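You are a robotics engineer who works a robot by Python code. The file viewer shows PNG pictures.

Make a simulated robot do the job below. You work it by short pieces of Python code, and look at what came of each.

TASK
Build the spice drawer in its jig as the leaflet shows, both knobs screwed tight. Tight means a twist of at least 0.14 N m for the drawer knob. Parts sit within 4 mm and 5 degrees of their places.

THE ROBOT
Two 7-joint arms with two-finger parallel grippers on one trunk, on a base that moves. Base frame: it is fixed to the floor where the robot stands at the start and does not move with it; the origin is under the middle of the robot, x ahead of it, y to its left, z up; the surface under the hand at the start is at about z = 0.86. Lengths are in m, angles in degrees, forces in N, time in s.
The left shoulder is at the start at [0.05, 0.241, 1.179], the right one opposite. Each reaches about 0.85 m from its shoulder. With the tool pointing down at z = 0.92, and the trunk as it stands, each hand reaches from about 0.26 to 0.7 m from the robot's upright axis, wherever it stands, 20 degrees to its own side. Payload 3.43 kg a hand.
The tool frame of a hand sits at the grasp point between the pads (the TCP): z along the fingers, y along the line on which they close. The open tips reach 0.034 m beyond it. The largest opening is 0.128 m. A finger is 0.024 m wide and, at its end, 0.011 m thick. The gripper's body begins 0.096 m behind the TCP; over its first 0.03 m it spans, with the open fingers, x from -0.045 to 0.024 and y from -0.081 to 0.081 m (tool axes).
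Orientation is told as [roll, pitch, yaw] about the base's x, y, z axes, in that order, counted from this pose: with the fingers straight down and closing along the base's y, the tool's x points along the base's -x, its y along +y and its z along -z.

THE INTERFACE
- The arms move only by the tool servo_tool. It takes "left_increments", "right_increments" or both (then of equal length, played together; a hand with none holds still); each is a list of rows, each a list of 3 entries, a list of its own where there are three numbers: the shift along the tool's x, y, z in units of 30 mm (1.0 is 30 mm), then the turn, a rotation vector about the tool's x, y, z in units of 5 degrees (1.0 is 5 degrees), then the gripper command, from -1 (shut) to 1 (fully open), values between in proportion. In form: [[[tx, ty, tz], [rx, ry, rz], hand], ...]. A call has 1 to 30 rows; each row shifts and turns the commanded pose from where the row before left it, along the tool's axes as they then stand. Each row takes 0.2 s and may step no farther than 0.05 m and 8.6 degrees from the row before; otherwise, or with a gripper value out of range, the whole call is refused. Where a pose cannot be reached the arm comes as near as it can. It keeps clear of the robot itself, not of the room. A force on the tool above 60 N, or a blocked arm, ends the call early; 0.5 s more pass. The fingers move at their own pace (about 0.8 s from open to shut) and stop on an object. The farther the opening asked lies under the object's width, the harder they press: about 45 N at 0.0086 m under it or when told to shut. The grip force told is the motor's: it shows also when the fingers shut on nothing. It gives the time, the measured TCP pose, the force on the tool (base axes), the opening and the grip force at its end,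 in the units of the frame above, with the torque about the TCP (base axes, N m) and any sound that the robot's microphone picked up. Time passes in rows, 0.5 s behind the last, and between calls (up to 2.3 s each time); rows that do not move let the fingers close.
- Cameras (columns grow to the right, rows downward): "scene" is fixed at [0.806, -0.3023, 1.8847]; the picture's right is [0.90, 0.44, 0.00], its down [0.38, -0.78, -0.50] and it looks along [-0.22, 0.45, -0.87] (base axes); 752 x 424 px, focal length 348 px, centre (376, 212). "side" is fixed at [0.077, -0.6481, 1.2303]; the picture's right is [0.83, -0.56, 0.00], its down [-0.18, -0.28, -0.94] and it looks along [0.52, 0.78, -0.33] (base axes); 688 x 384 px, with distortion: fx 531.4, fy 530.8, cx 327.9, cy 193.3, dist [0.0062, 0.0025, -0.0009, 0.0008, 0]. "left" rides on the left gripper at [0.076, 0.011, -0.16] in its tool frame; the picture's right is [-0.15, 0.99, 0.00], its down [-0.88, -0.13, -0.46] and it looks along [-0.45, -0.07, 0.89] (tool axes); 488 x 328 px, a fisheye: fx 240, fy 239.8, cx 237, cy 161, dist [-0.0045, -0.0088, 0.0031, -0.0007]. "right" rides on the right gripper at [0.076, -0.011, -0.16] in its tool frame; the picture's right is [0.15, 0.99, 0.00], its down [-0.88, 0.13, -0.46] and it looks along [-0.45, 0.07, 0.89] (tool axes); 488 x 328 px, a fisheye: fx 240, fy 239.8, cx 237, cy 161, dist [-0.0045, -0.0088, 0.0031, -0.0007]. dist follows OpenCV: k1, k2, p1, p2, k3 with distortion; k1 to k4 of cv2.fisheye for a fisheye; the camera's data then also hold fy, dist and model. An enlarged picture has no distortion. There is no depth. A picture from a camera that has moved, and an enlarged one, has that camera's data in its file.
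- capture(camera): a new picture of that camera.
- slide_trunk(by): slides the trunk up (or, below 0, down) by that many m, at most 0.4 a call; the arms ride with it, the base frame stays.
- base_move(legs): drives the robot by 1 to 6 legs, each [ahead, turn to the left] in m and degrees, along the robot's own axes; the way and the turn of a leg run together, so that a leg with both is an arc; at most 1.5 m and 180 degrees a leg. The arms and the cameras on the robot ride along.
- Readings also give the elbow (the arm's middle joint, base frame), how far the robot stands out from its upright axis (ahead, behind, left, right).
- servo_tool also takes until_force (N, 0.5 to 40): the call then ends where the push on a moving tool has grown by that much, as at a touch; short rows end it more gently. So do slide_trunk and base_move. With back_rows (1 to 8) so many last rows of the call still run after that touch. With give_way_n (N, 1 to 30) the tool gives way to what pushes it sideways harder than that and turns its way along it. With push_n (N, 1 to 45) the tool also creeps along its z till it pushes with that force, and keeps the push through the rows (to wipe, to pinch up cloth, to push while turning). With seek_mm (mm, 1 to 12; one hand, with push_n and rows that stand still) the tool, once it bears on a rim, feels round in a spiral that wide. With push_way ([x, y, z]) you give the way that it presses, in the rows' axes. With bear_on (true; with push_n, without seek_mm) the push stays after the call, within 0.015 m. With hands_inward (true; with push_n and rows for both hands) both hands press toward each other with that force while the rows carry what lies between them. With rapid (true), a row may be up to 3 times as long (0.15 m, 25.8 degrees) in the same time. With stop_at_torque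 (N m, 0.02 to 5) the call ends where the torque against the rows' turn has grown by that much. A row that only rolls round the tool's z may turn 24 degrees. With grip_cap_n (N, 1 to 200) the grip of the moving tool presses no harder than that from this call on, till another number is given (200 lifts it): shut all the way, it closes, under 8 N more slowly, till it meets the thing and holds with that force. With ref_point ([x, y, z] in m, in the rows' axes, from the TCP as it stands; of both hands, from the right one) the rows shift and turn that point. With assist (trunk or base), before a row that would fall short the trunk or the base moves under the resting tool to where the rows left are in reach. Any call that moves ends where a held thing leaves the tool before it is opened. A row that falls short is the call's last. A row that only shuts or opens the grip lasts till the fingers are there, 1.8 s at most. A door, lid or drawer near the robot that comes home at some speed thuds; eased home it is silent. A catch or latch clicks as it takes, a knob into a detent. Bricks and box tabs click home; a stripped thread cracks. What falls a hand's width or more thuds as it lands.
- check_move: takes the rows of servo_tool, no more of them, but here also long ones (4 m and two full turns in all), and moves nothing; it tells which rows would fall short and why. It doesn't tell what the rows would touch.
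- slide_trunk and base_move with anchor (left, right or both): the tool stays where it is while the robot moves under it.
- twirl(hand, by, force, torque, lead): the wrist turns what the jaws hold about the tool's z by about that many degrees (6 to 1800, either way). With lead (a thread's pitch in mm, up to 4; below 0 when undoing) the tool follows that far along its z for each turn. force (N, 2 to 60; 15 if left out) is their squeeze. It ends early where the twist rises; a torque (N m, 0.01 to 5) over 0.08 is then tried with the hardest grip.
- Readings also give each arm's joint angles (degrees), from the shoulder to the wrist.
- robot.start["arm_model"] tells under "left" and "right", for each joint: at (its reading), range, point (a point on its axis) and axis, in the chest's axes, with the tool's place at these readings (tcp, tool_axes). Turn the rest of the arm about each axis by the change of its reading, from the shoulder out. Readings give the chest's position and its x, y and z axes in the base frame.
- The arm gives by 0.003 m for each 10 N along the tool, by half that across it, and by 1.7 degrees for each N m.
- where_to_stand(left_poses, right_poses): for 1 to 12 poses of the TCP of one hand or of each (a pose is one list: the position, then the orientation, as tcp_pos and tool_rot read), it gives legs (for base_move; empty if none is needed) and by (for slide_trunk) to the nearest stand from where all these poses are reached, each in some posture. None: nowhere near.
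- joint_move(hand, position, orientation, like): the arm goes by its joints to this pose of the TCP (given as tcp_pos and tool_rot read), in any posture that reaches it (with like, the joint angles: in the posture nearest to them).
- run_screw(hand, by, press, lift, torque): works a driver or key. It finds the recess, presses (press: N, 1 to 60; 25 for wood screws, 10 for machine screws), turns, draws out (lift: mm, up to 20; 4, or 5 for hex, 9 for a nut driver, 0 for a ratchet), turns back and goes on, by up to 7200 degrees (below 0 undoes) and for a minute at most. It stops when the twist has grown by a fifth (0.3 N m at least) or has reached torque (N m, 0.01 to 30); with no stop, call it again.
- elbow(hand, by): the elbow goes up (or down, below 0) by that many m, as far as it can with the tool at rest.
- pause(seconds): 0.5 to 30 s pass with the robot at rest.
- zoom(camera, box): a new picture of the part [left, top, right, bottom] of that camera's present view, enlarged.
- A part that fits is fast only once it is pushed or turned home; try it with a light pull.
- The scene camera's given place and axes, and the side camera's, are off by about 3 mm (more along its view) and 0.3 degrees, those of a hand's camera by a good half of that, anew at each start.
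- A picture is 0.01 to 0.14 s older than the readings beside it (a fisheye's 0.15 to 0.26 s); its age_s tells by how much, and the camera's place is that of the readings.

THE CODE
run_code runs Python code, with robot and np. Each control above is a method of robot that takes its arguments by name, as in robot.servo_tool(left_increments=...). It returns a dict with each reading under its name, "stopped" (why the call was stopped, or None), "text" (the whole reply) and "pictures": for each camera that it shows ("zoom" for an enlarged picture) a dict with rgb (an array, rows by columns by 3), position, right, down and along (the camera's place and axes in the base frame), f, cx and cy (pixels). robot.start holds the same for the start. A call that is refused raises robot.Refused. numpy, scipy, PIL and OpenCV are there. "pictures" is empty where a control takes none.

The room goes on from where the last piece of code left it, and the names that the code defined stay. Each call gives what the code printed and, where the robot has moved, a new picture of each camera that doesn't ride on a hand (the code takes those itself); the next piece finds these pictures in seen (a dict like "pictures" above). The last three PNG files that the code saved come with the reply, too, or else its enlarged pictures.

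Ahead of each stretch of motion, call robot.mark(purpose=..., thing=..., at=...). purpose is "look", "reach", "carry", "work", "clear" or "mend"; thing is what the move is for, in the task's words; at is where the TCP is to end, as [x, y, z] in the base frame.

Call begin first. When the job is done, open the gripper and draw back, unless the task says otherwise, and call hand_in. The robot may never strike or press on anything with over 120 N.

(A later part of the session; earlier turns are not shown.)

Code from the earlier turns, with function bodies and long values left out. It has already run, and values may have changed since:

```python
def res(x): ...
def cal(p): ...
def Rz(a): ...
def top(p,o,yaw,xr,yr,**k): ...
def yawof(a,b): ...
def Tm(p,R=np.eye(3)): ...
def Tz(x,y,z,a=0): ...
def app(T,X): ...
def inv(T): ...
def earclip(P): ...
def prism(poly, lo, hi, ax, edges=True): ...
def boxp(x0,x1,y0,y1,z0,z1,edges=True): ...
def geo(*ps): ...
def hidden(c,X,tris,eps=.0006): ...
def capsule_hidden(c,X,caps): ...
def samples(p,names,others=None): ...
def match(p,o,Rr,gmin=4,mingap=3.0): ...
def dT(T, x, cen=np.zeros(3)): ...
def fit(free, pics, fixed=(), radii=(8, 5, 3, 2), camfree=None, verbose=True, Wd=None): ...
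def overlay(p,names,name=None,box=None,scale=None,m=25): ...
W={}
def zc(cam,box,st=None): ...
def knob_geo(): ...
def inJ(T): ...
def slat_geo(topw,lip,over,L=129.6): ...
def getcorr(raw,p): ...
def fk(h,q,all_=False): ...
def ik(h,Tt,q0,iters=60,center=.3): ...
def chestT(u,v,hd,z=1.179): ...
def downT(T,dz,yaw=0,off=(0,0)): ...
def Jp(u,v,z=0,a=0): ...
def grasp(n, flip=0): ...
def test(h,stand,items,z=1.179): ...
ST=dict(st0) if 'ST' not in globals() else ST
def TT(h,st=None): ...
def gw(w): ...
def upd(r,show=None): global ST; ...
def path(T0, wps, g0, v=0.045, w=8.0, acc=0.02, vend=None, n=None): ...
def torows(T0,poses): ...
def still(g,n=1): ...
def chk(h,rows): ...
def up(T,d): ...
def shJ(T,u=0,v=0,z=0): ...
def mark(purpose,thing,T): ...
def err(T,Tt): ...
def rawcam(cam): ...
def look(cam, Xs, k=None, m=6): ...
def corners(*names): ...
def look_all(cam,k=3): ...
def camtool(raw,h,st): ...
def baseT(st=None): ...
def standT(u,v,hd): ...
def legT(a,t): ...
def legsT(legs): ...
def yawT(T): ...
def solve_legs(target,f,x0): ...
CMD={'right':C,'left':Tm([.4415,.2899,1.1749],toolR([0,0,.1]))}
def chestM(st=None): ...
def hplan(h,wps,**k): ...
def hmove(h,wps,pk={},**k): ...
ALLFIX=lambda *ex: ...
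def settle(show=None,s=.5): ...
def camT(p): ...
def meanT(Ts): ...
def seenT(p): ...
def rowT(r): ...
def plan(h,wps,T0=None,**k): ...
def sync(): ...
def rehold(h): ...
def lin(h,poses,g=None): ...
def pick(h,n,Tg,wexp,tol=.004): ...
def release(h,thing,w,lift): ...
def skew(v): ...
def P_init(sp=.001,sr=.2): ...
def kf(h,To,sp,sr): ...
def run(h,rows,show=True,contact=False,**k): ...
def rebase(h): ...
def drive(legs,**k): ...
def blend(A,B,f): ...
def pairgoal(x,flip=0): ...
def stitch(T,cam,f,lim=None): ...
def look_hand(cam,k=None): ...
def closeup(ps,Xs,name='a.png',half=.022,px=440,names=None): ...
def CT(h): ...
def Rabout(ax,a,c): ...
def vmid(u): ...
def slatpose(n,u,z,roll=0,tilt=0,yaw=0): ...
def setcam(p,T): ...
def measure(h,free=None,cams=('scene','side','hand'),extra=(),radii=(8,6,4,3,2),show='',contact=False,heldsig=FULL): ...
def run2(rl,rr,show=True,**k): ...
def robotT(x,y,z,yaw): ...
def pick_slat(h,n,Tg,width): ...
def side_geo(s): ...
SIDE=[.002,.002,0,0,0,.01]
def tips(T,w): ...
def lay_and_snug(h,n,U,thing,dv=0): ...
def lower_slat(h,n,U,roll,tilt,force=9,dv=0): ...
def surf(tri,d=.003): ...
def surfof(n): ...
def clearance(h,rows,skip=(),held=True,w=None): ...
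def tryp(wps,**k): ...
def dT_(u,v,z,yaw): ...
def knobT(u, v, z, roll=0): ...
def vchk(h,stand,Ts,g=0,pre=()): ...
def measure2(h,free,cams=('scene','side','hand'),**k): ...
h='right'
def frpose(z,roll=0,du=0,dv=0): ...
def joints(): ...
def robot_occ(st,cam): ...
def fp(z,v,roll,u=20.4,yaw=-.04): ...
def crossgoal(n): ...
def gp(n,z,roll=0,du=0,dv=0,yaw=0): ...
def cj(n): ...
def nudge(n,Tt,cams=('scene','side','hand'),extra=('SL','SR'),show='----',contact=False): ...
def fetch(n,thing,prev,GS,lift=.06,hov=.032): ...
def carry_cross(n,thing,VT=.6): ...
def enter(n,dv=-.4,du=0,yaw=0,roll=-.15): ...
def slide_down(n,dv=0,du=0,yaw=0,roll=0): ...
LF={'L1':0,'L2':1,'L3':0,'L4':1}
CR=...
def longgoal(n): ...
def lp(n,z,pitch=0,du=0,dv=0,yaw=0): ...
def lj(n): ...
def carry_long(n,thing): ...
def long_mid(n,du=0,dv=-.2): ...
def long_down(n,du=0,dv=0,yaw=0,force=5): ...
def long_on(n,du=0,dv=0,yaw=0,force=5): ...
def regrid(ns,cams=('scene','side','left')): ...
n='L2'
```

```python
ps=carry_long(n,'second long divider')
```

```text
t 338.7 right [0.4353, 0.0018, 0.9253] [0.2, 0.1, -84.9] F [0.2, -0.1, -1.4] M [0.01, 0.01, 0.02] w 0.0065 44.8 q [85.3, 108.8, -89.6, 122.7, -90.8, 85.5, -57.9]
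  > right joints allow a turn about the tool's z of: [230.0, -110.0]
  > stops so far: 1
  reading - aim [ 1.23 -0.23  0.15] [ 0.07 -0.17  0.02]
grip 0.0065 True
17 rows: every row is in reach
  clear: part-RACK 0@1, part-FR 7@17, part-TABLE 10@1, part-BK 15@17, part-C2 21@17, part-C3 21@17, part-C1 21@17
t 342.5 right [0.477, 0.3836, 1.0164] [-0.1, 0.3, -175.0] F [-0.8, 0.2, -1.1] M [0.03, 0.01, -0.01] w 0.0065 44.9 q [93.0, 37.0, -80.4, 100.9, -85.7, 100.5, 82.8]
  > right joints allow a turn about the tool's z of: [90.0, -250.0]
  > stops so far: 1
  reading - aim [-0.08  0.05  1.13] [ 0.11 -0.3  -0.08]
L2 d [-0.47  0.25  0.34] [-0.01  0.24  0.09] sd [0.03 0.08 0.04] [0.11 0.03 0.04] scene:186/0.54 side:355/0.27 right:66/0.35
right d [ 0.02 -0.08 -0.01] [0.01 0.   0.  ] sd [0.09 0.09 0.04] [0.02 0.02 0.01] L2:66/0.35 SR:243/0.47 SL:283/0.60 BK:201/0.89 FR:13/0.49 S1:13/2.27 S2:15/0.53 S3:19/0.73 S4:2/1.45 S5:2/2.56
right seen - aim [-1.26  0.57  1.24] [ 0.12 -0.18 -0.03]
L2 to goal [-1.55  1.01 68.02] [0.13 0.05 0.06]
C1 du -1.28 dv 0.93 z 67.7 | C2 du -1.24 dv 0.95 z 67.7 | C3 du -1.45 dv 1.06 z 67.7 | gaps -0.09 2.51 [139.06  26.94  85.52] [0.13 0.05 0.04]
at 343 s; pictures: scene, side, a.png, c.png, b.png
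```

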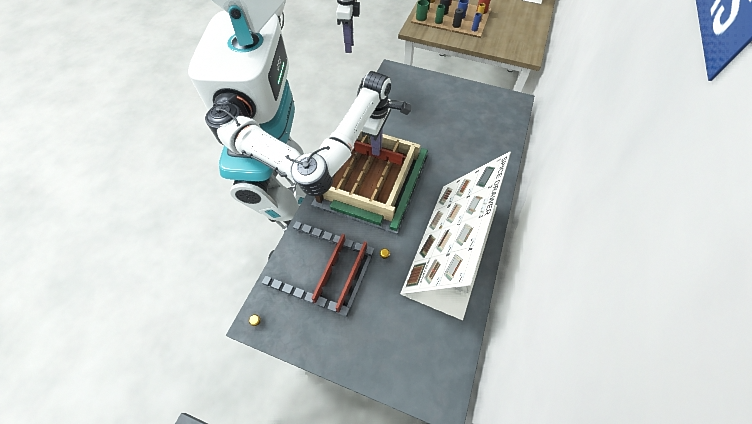

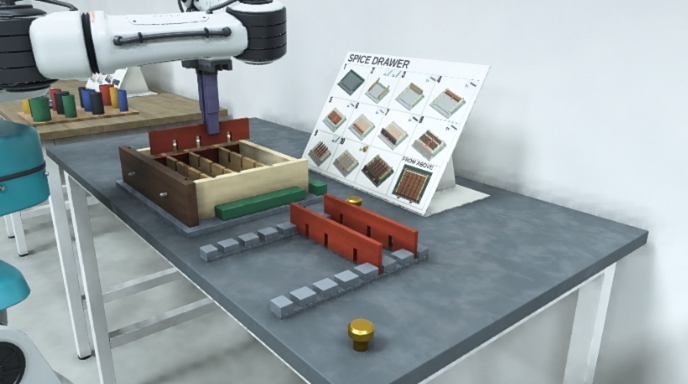

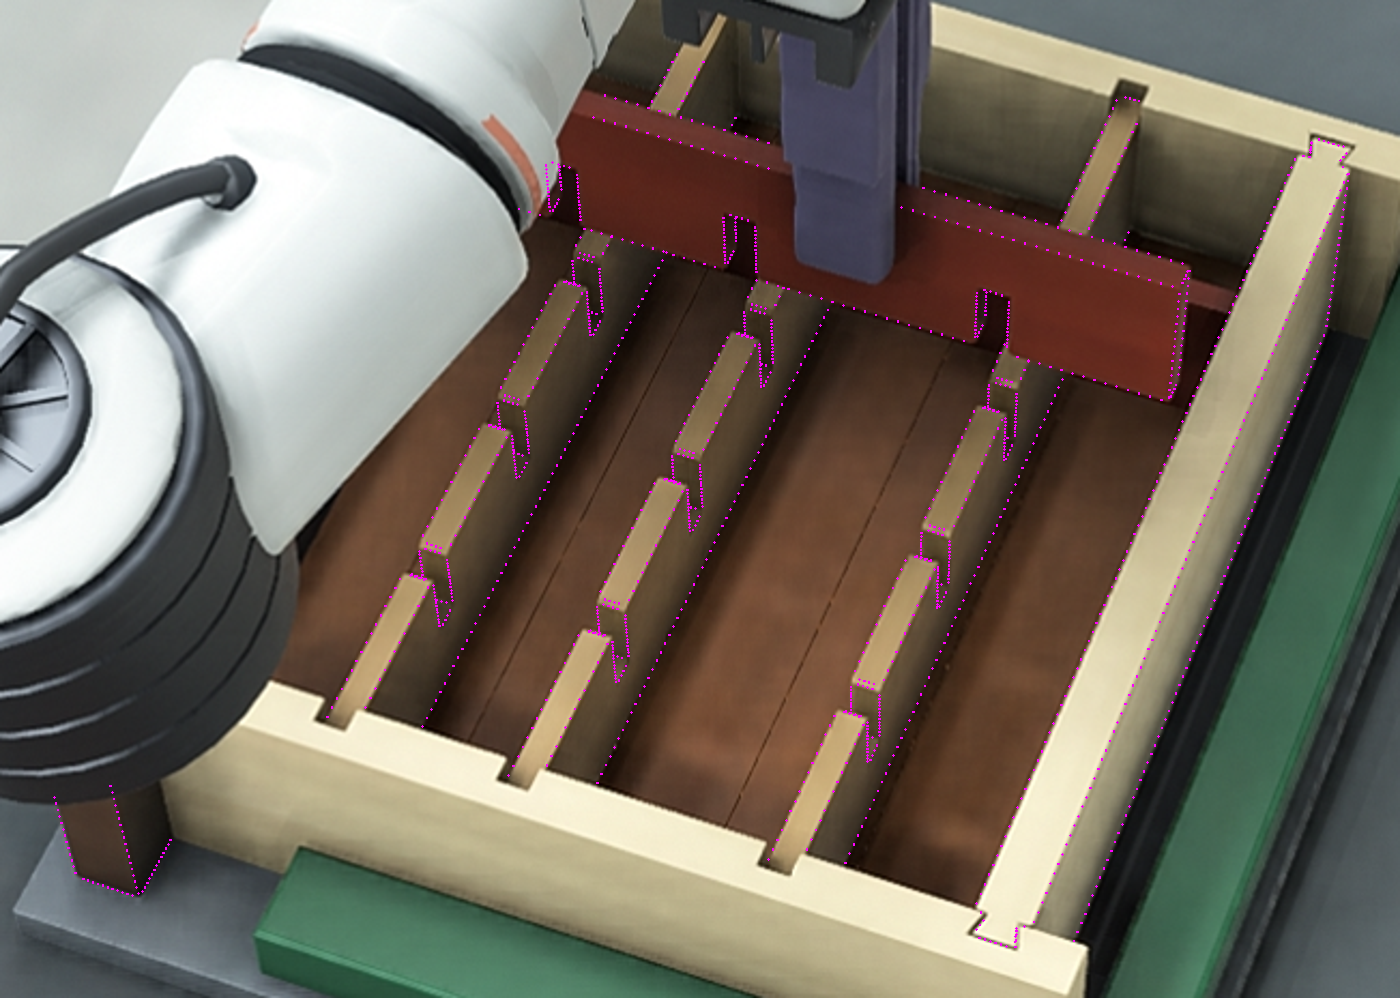

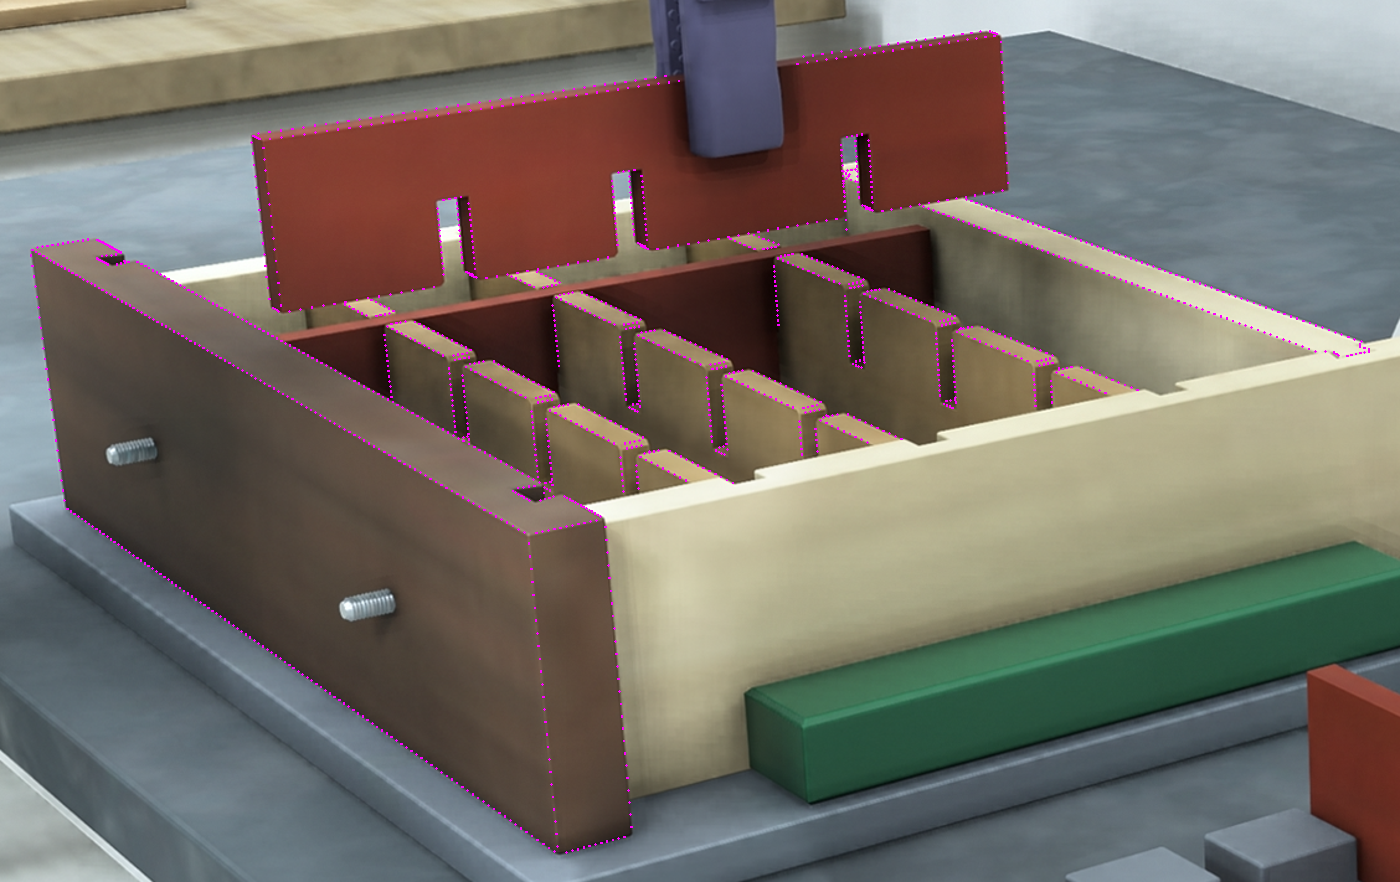

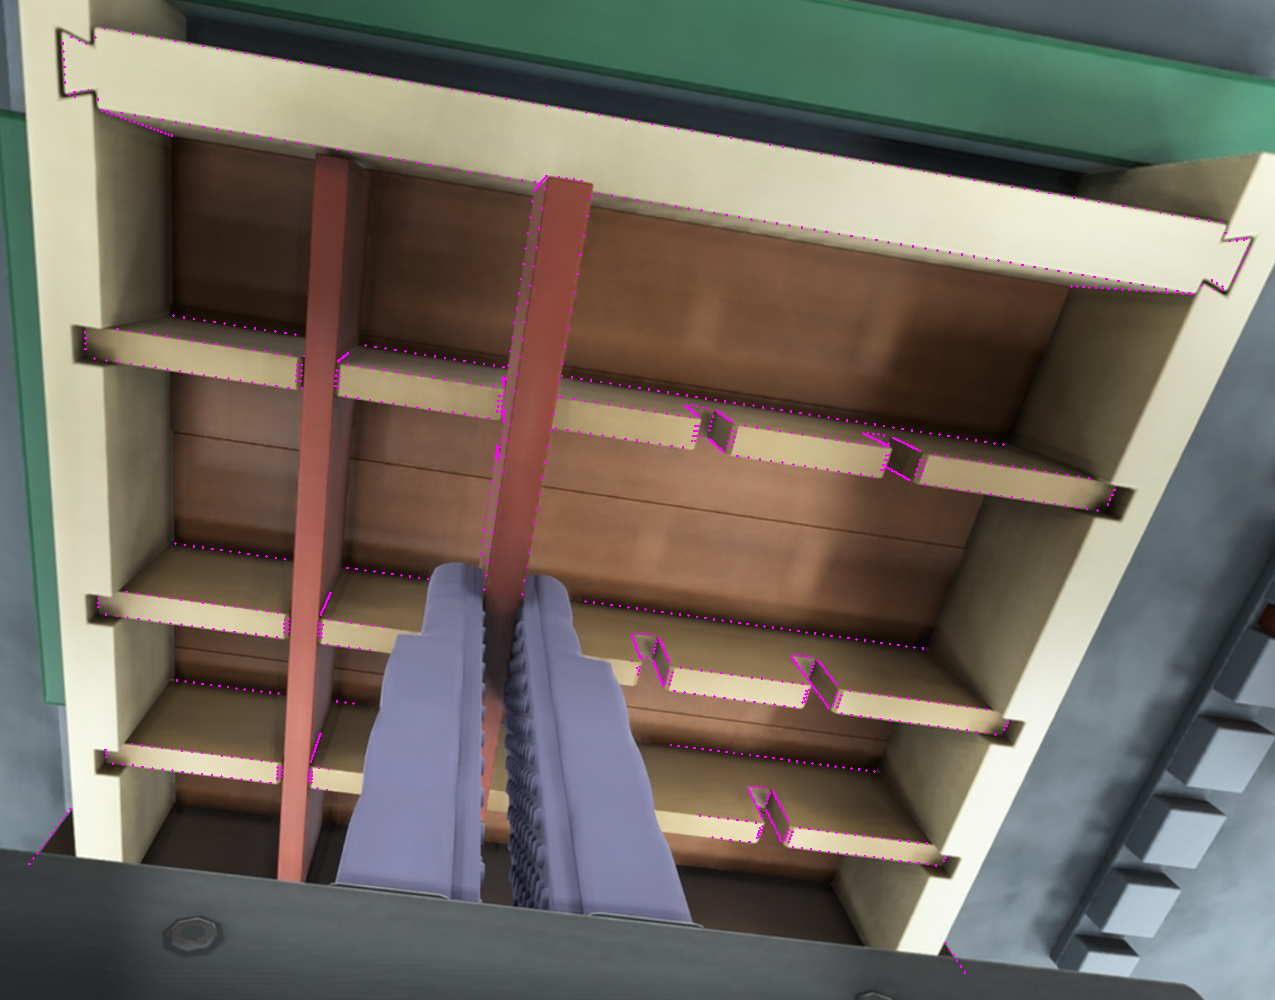

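```python
o=long_mid(n,du=-.1,dv=-.1)
```

```text
t 345.5 right [0.4786, 0.3846, 0.9743] [-0.1, 0.3, -175.0] F [-0.8, -0.7, -0.6] M [-0.02, 0.01, 0.06] w 0.0065 45.1 q [88.7, 37.7, -82.7, 101.9, -89.9, 96.5, 82.4]
  > right joints allow a turn about the tool's z of: [90.0, -250.0]
  > stops so far: 1
  reading - aim [0.35 1.85 0.88] [ 0.22 -0.23 -0.02]
L2 d [ 0.96 -0.38 -0.81] [-0.06  0.2  -0.07] sd [0.06 0.09 0.05] [0.12 0.04 0.06] scene:136/0.31 side:168/0.27 right:67/0.45
right d [-0.13 -0.06  0.03] [ 0.01 -0.02 -0.01] sd [0.08 0.07 0.03] [0.02 0.02 0.01] L2:67/0.45 SR:197/0.58 SL:246/0.83 BK:205/0.84 S1:11/2.14 S2:11/0.35 S3:19/0.92 S5:2/2.43 S6:1/0.72 C1:173/0.5
right seen - aim [-0.64  1.12  0.39] [ 0.21 -0.16  0.06]
L2 to goal [ 0.33  0.71 25.05] [ 0.19  0.04 -0.01]
[0.2, -0.13, -0.68] [-0.02, -0.02, -0.01]
C1 du 0.43 dv 0.72 z 24.7 | C2 du 0.27 dv 0.70 z 24.7 | C3 du 0.20 dv 0.71 z 24.7 | gaps 1.79 0.63 [140.94  26.64  42.55] [ 0.19  0.04 -0.03]
at 346 s; pictures: scene, side, a.png, b.png
```

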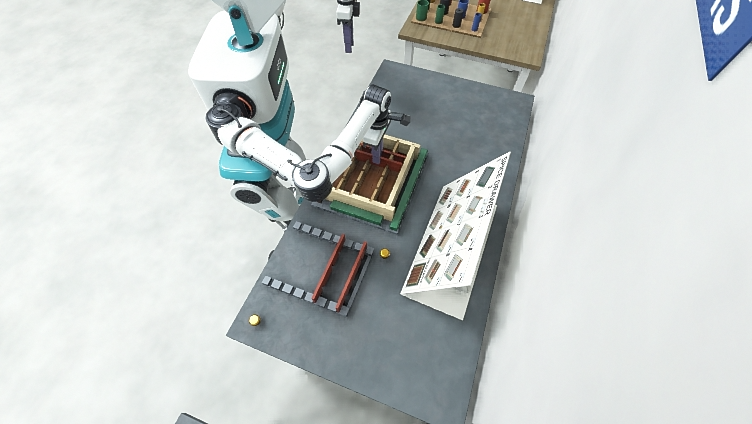

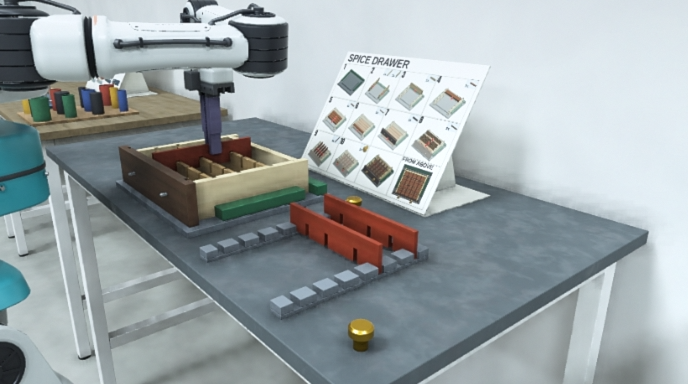

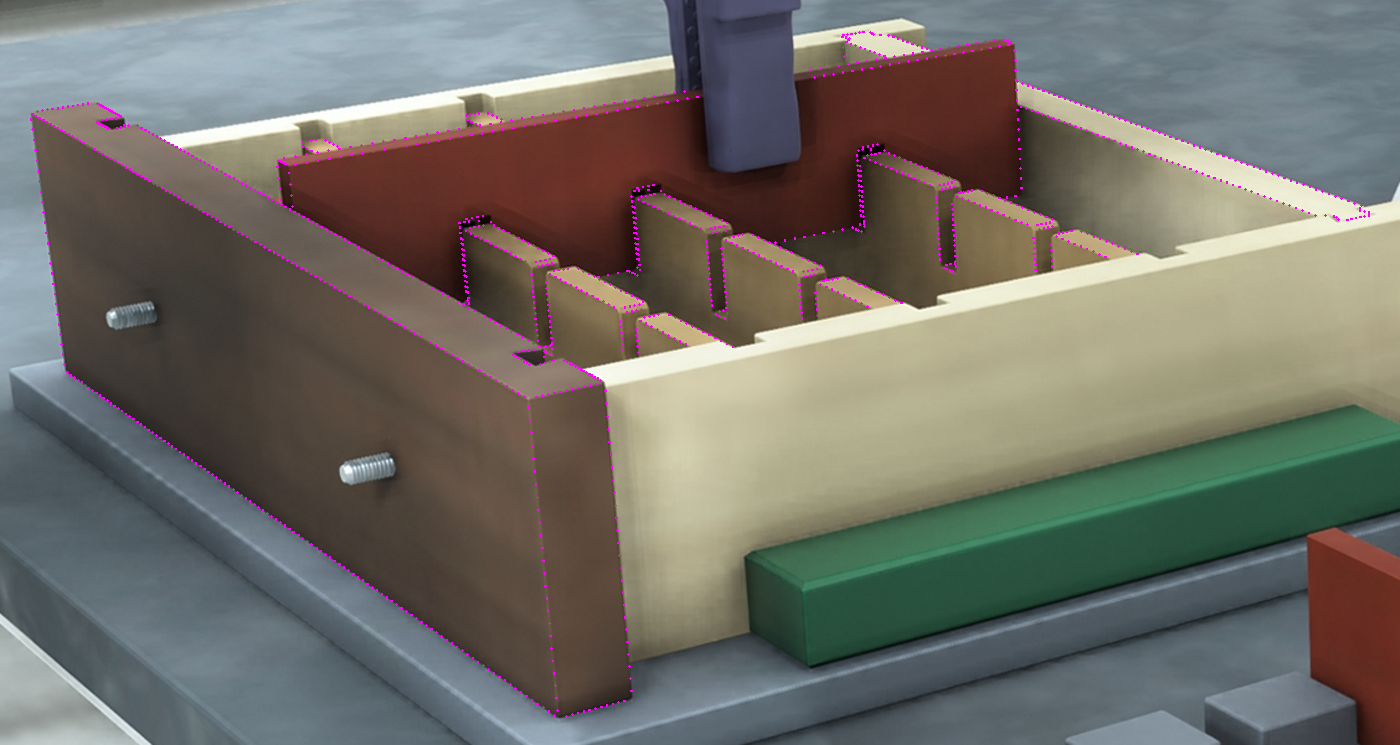

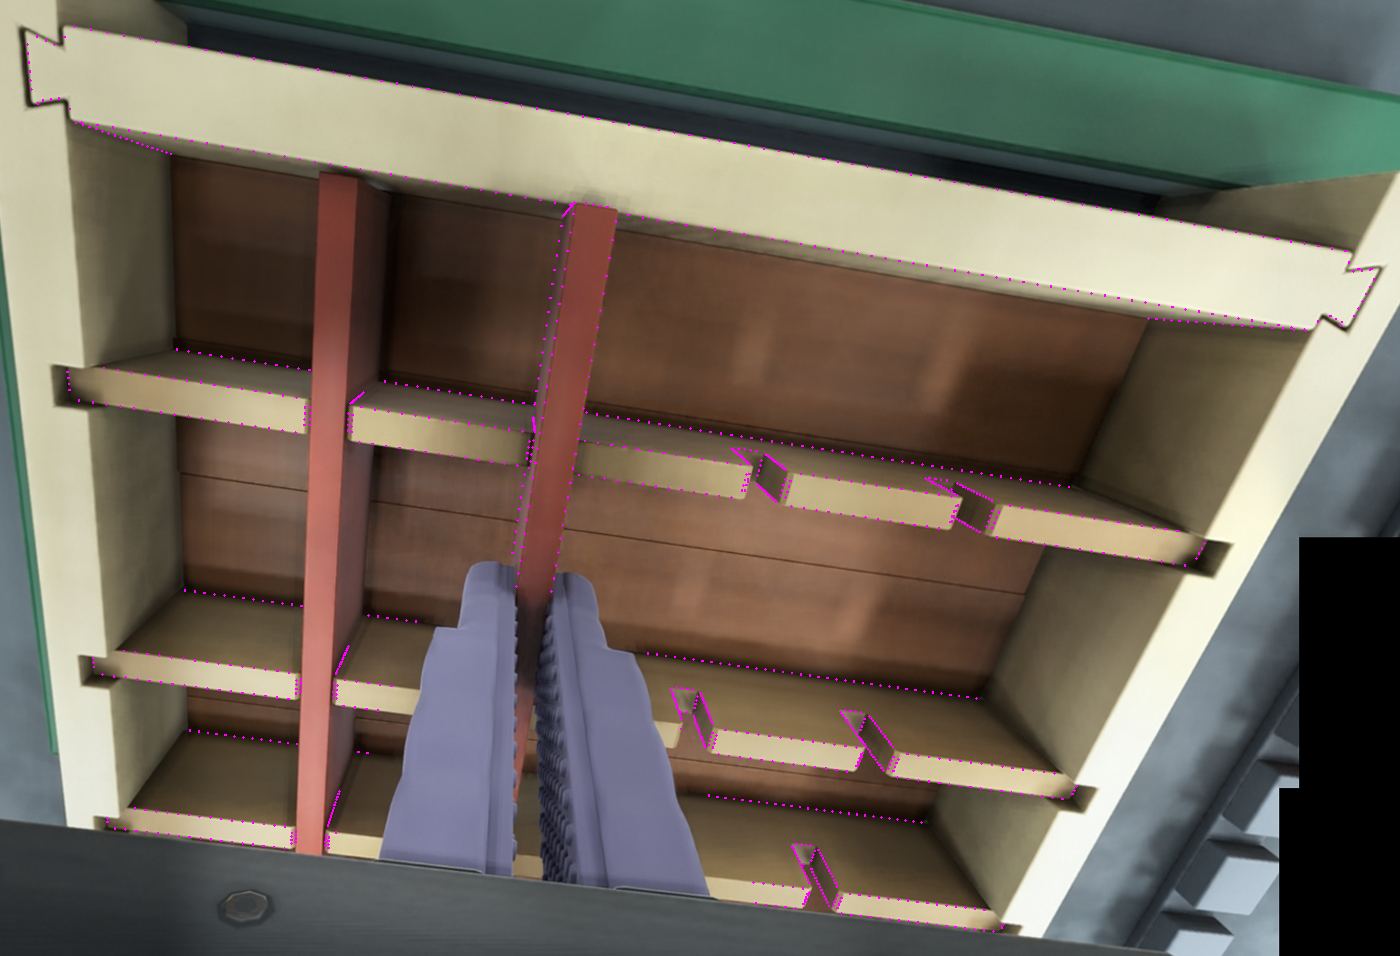

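```python
def long_down(n,du=0,dv=0,yaw=0,force=5):
    z0=inJ(W[n])[0][2]
    poses=[lp(n,min(z0-.3,42),0,du,dv,yaw)]+[lp(n,z,0,du,dv,yaw) for z in(41,40,39,37.8,35.5,32,28,24,21,18.8,17.3,15.8,14.3)]
    r=run(h,lin(h,poses),contact=True,until_force=force);print(inJ(W[n]))
    ps=measure(h,extra=['C1','C2','C3','FR','BK'],show='-ab',contact=True);print(ST['right_mean force'],ST['right_ft_torque']);return lj(n)
o=long_down(n,du=-.05,dv=-.1)
```

```text
t 349.5 right [0.4783, 0.3827, 0.9495] [0.3, 0.3, -174.8] F [-0.5, 0.2, 1.4] M [-0.02, -0.04, 0.03] w 0.0065 44.8 q [87.0, 37.9, -85.0, 102.3, -92.0, 93.8, 82.4]
STOPPED stopped in row 14 (right hand): the force on the tool changed by as much as was asked; the commanded pose now lies on the row's line, as far along as the tool got
  > right joints allow a turn about the tool's z of: [90.0, -250.0]
  > stops so far: 1
  > stopped in row 14 (right hand): the force on the tool changed by as much as was asked; the commanded pose now lies on the row's line, as far along as the tool got
  reading - aim [0.3  0.59 0.  ] [ 0.01 -0.19  0.18]
(array([140.56,  25.83,  18.61]), array([-0.  ,  0.  , -0.02]))
L2 d [ 0.53 -1.47 -0.26] [-0.19  0.15 -0.  ] sd [0.1  0.1  0.07] [0.11 0.06 0.08] scene:95/0.29 side:96/0.38 right:71/0.46
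right d [ 0.02 -0.09 -0.01] [0.02 0.01 0.01] sd [0.07 0.08 0.03] [0.02 0.02 0.01] L2:71/0.46 SR:139/0.84 SL:195/1.04 BK:196/0.86 S1:5/2.40 S2:8/1.02 S3:18/0.20 S5:4/0.32 C1:46/0.85 C2:200/0.80
right seen - aim [-0.62  1.11 -0.44] [-0.12 -0.1   0.06]
L2 to goal [-0.17 -0.66  0.34] [-0.31  0.04  0.05]
[-0.28, -0.18, -0.08] [-0.01, 0.01, 0.01]
C1 du -0.18 dv -0.70 z 0.0 | C2 du -0.45 dv -0.65 z 0.0 | C3 du -0.45 dv -0.58 z -0.0 | gaps 1.29 1.13 [140.43  25.28  17.84] [-0.31  0.04  0.03]
at 350 s; pictures: scene, side, a.png, b.png
```

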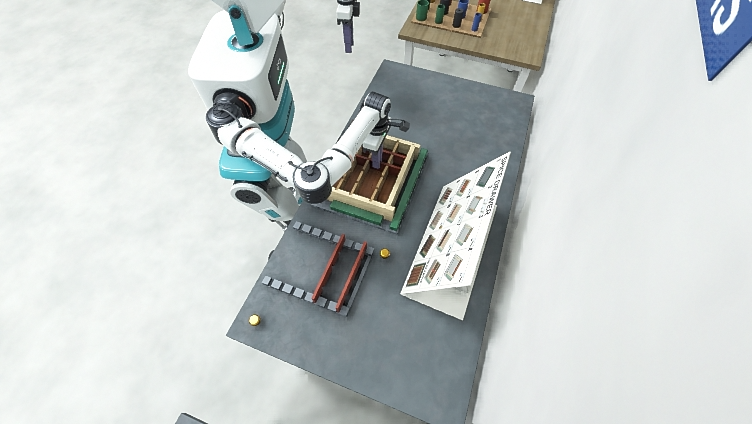

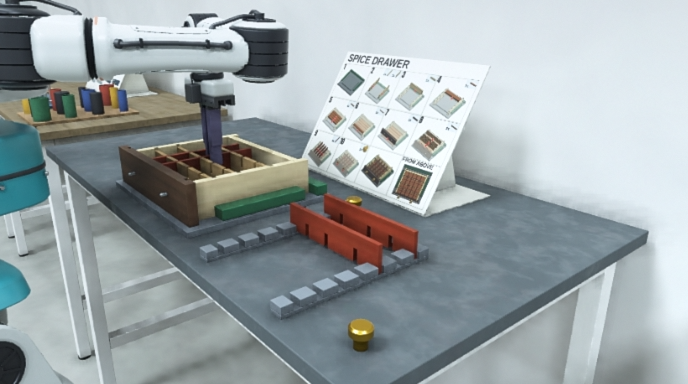

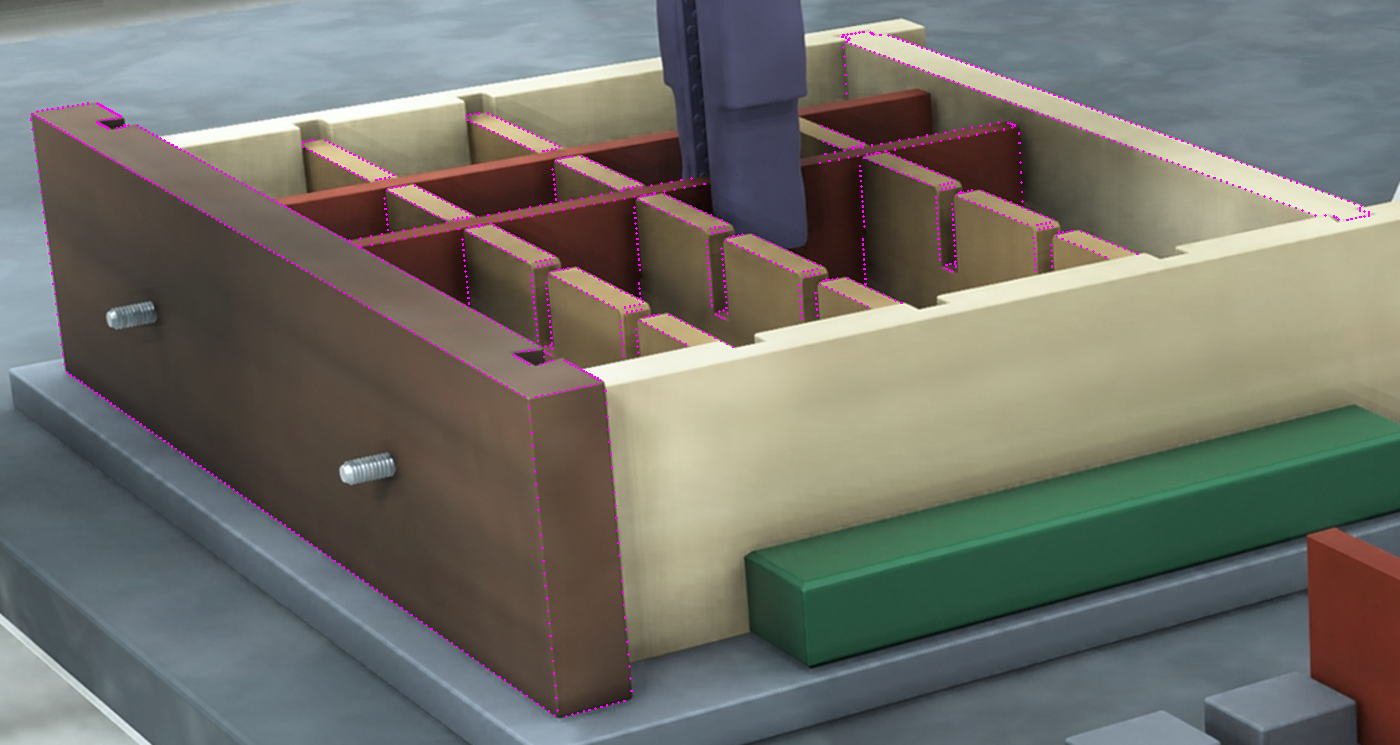

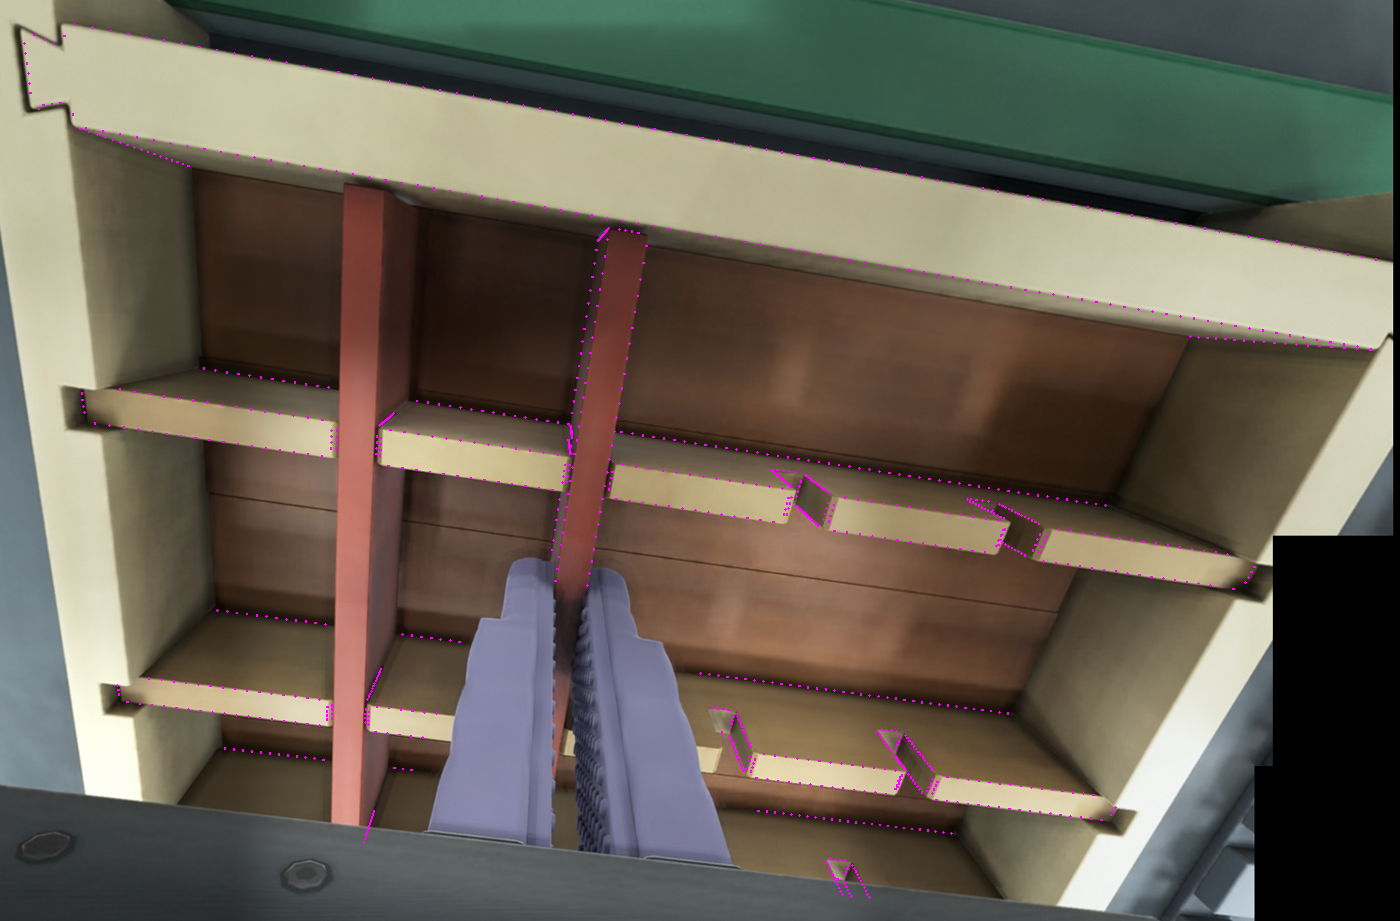

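```python
n='L3';print(inJ(W[n]@grasp(n,LF[n])))
if fetch(n,'third long divider','second long divider',grasp(n,LF[n]),lift=.065):
    print(err(CMD[h],W[n]@grasp(n,LF[n])));ps=regrid(['L1','L2'])
```

```text
(array([ 157.95, -390.43,   53.53]), array([180.  ,   0.  ,  89.97]))
16 rows: every row is in reach
  clear: finger-L2 5@1, finger-L3 13@16, finger-C2 15@1, finger-C3 23@1, finger-L1 27@1, finger-S2 29@1, finger-S1 29@1
t 354.4 right [0.5121, -0.0313, 0.9552] [0.1, 0.2, -84.9] F [1.0, -0.2, -0.2] M [0.01, 0.0, 0.02] w 0.0199 0.0 q [84.6, 98.9, -83.2, 102.7, -88.8, 91.2, -67.8]
  > right joints allow a turn about the tool's z of: [240.0, -100.0]
  > stops so far: 1
  reading - aim [ 0.67 -0.03 -1.87] [ 0.2  -0.1   0.03]
L3 d [-0.08 -0.07  0.08] [0.01 0.04 0.02] sd [0.04 0.04 0.04] [0.03 0.08 0.02] scene:165/0.27 side:284/0.43 right:177/0.36
right d [-0.06  0.32 -0.04] [-0.05 -0.01  0.03] sd [0.25 0.34 0.12] [0.07 0.06 0.04] L3:177/0.36 L4:245/0.25
right seen - aim [ 1.33 -0.19 -1.08] [ 0.08  0.06 -0.02]
L3 to goal [  17.37 -344.49  -23.19] [ -0.02   0.05 -90.01]
(array([ 157.87, -370.49,   -6.09]), array([ -0.04,   0.02, -90.01]))
(array([ 0.22,  0.07, 30.41]), array([-0.  , -0.04, -0.01]))
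C1 d [ 0.1  -0.62 -0.01] [ 0.   -0.01 -0.03] sd [0.12 0.09 0.03] [0.   0.16 0.02] scene:264/0.42 side:210/0.37 left:19/0.13
C2 d [ 0.07 -0.67  0.01] [0.   0.07 0.  ] sd [0.12 0.09 0.03] [0.   0.16 0.02] scene:232/0.43 side:220/0.37 left:35/0.22
C3 d [ 0.07 -0.65 -0.  ] [ 0.    0.03 -0.03] sd [0.11 0.09 0.04] [0.   0.15 0.03] scene:155/0.27 side:220/0.34 left:19/0.37
FR d [ 0.   -0.01  0.  ] [ 0.  0. -0.] sd [0.03 0.06 0.  ] [0.   0.   0.01] scene:356/0.43 side:466/0.44 left:128/0.46
L1 d [-0.01 -0.03  0.02] [ 0.12  0.   -0.01] sd [0.12 0.16 0.05] [0.21 0.   0.07] scene:151/0.18 side:114/0.19 left:54/0.13
L2 d [ 0.14 -0.07  0.04] [ 0.23  0.   -0.04] sd [0.1  0.13 0.07] [0.19 0.   0.06] scene:167/0.13 side:127/0.20
left d [0.29 0.16 0.23] [ 0.01  0.04 -0.04] sd [0.41 0.38 0.33] [0.04 0.05 0.04] C1:19/0.13 C2:35/0.22 C3:19/0.37 FR:128/0.46 L1:54/0.13 SL:108/0.33 JIG:412/0.86
left seen - aim [ 0.14 -0.18  0.15] [ 0.04 -0.07 -0.04]
C1 to goal [ 0.34 -1.59  0.38] [-0.02 -0.24  0.01]
C2 to goal [ 0.39 -1.36  0.37] [-0.04 -0.43 -0.03]
C3 to goal [ 0.5  -0.6   0.33] [-0.03 -0.29 -0.01]
FR to goal [0.46 0.52 0.  ] [ 0.    0.   -0.01]
L1 to goal [ 0.25 -0.83  0.32] [ 0.11 -0.01  0.3 ]
L2 to goal [-0.04 -0.74  0.38] [-0.08  0.02  0.01]
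C1 [80.64 -0.69 17.88] [-0.02 -0.24 -0.06]
C2 [130.87  -0.75  17.87] [-0.04 -0.43 -0.06]
C3 [200.88  -0.76  17.83] [-0.03 -0.29 -0.05]
FR [20.94  0.29  0.1 ] [ 0.    0.   -0.03]
L1 [140.64  77.88  17.82] [ 0.11 -0.01 -0.11]
L2 [140.57  25.2   17.88] [-0.08  0.02 -0.01]
at 355 s; pictures: scene, side, a.png, b.png, c.png
```

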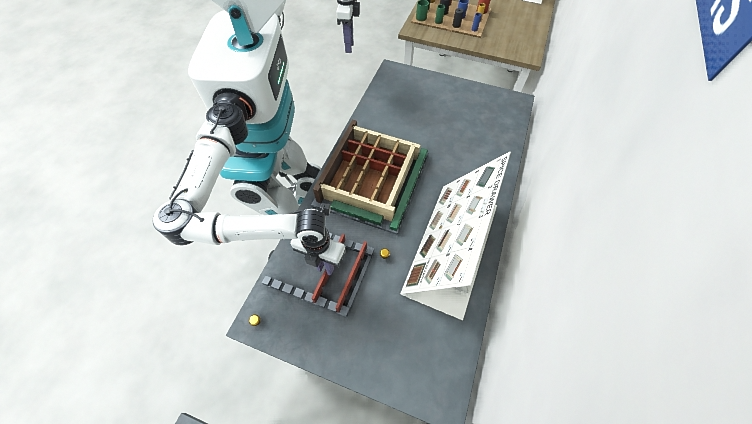

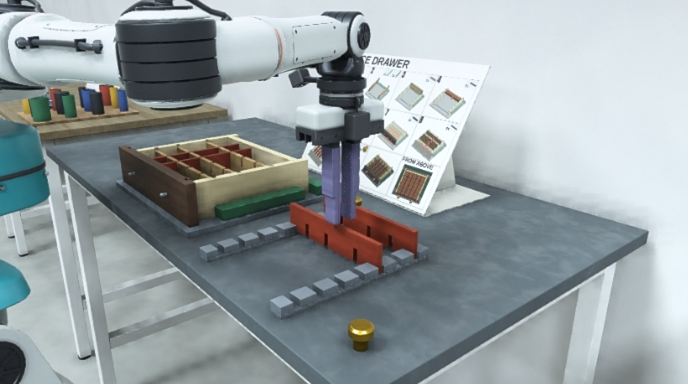

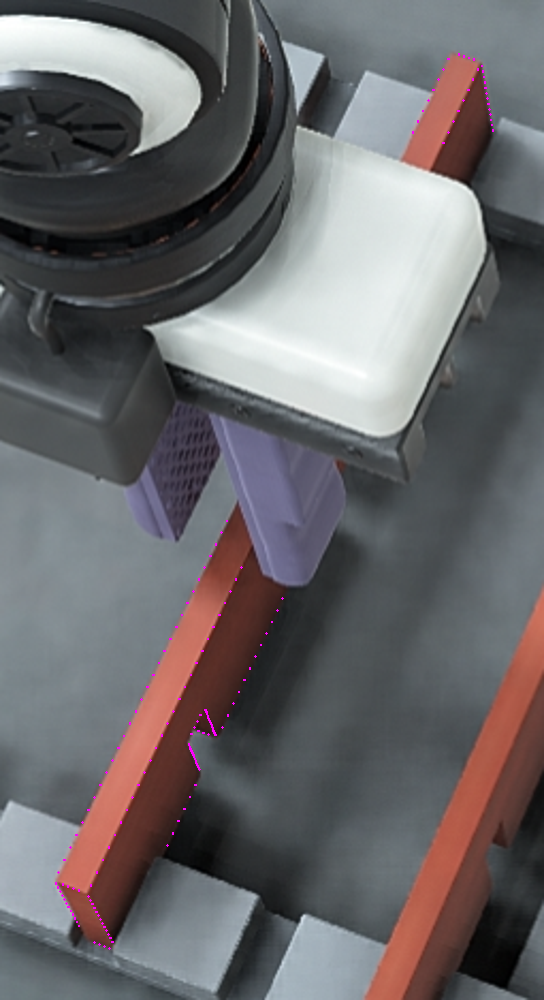

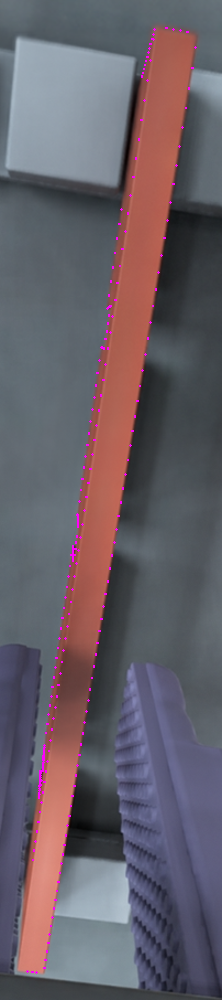

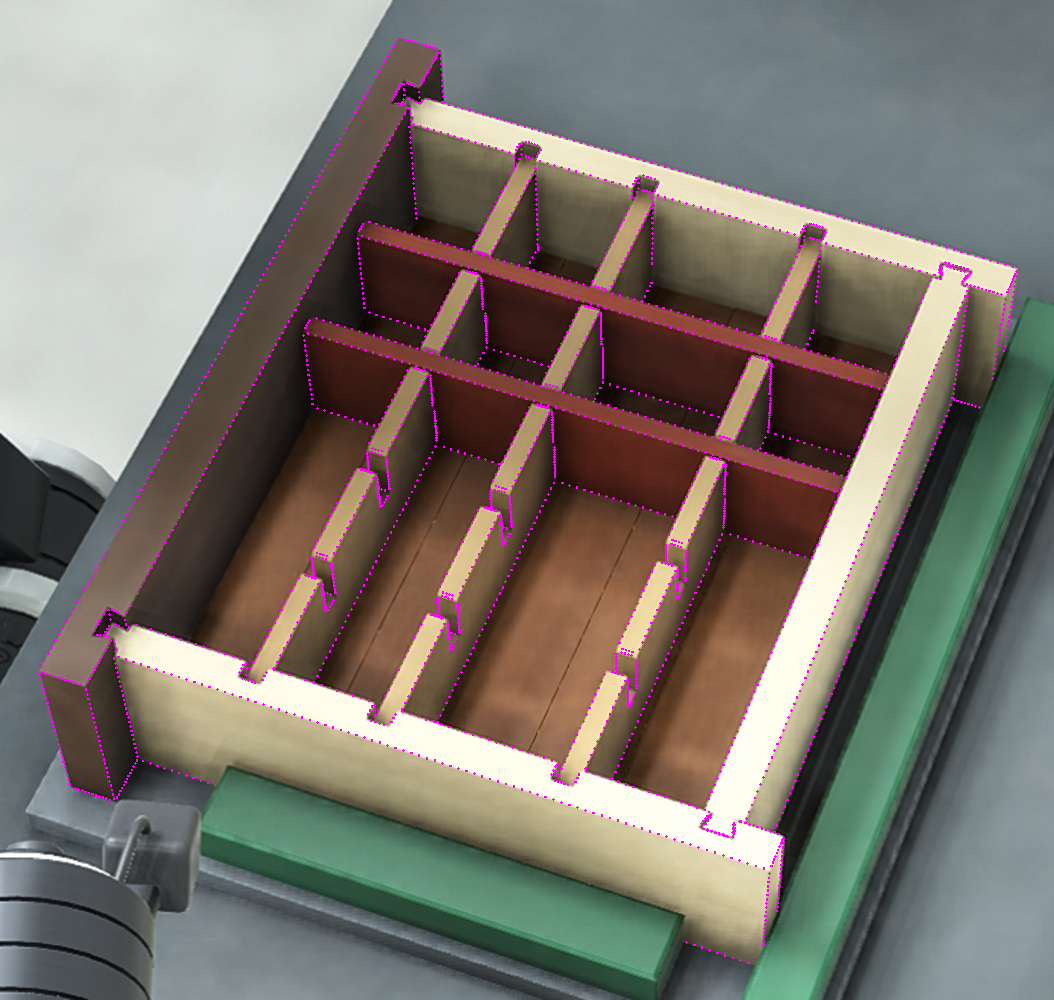

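```python
ps=carry_long(n,'third long divider')
```

```text
t 356.8 right [0.5112, -0.0329, 0.9245] [0.1, 0.1, -84.9] F [0.0, 0.1, 0.5] M [0.01, 0.01, -0.03] w 0.0069 44.6 q [81.7, 99.0, -86.1, 102.8, -89.7, 85.5, -67.8]
  > right joints allow a turn about the tool's z of: [240.0, -100.0]
  > stops so far: 1
  reading - aim [-0.33 -1.47 -0.65] [ 0.08 -0.14  0.02]
grip 0.0069 True
17 rows: every row is in reach
  clear: part-RACK 0@1, part-FR 7@17, part-TABLE 10@1, part-BK 15@17, part-C2 20@17, part-C3 21@17, part-C1 21@17
t 360.5 right [0.4821, 0.3308, 1.0173] [0.2, 0.0, 5.0] F [0.5, -0.4, -0.9] M [0.01, -0.02, 0.05] w 0.0069 45.5 q [93.9, 46.6, -81.4, 106.6, -84.0, 100.0, -100.9]
  > right joints allow a turn about the tool's z of: [270.0, -70.0]
  > stops so far: 1
  reading - aim [ 0.25 -0.38  2.18] [ 0.2  -0.   -0.06]
L3 d [-1.01 -0.52  0.28] [0.08 0.04 0.05] sd [0.03 0.05 0.04] [0.07 0.03 0.03] scene:189/0.36 side:341/0.27 right:126/0.38
right d [-0.02  0.07  0.02] [-0.01 -0.01 -0.  ] sd [0.07 0.09 0.03] [0.02 0.01 0.01] L3:126/0.38 SR:240/0.66 SL:237/0.51 BK:109/0.65 FR:252/1.11 S1:16/2.10 S2:10/0.39 S3:47/0.49 S4:4/2.54 S5:1/2.
right seen - aim [0.2  1.03 0.22] [ 0.18  0.04 -0.12]
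L3 to goal [-0.9   0.85 66.97] [ 0.26  0.05 -0.07]
C1 du -0.63 dv 0.90 z 66.6 | C2 du -0.63 dv 0.85 z 66.6 | C3 du -0.82 dv 0.75 z 66.6 | gaps 0.59 1.86 [139.71 -25.87  84.47] [ 0.26  0.05 -0.11]
at 361 s; pictures: scene, side, a.png, c.png, b.png
```

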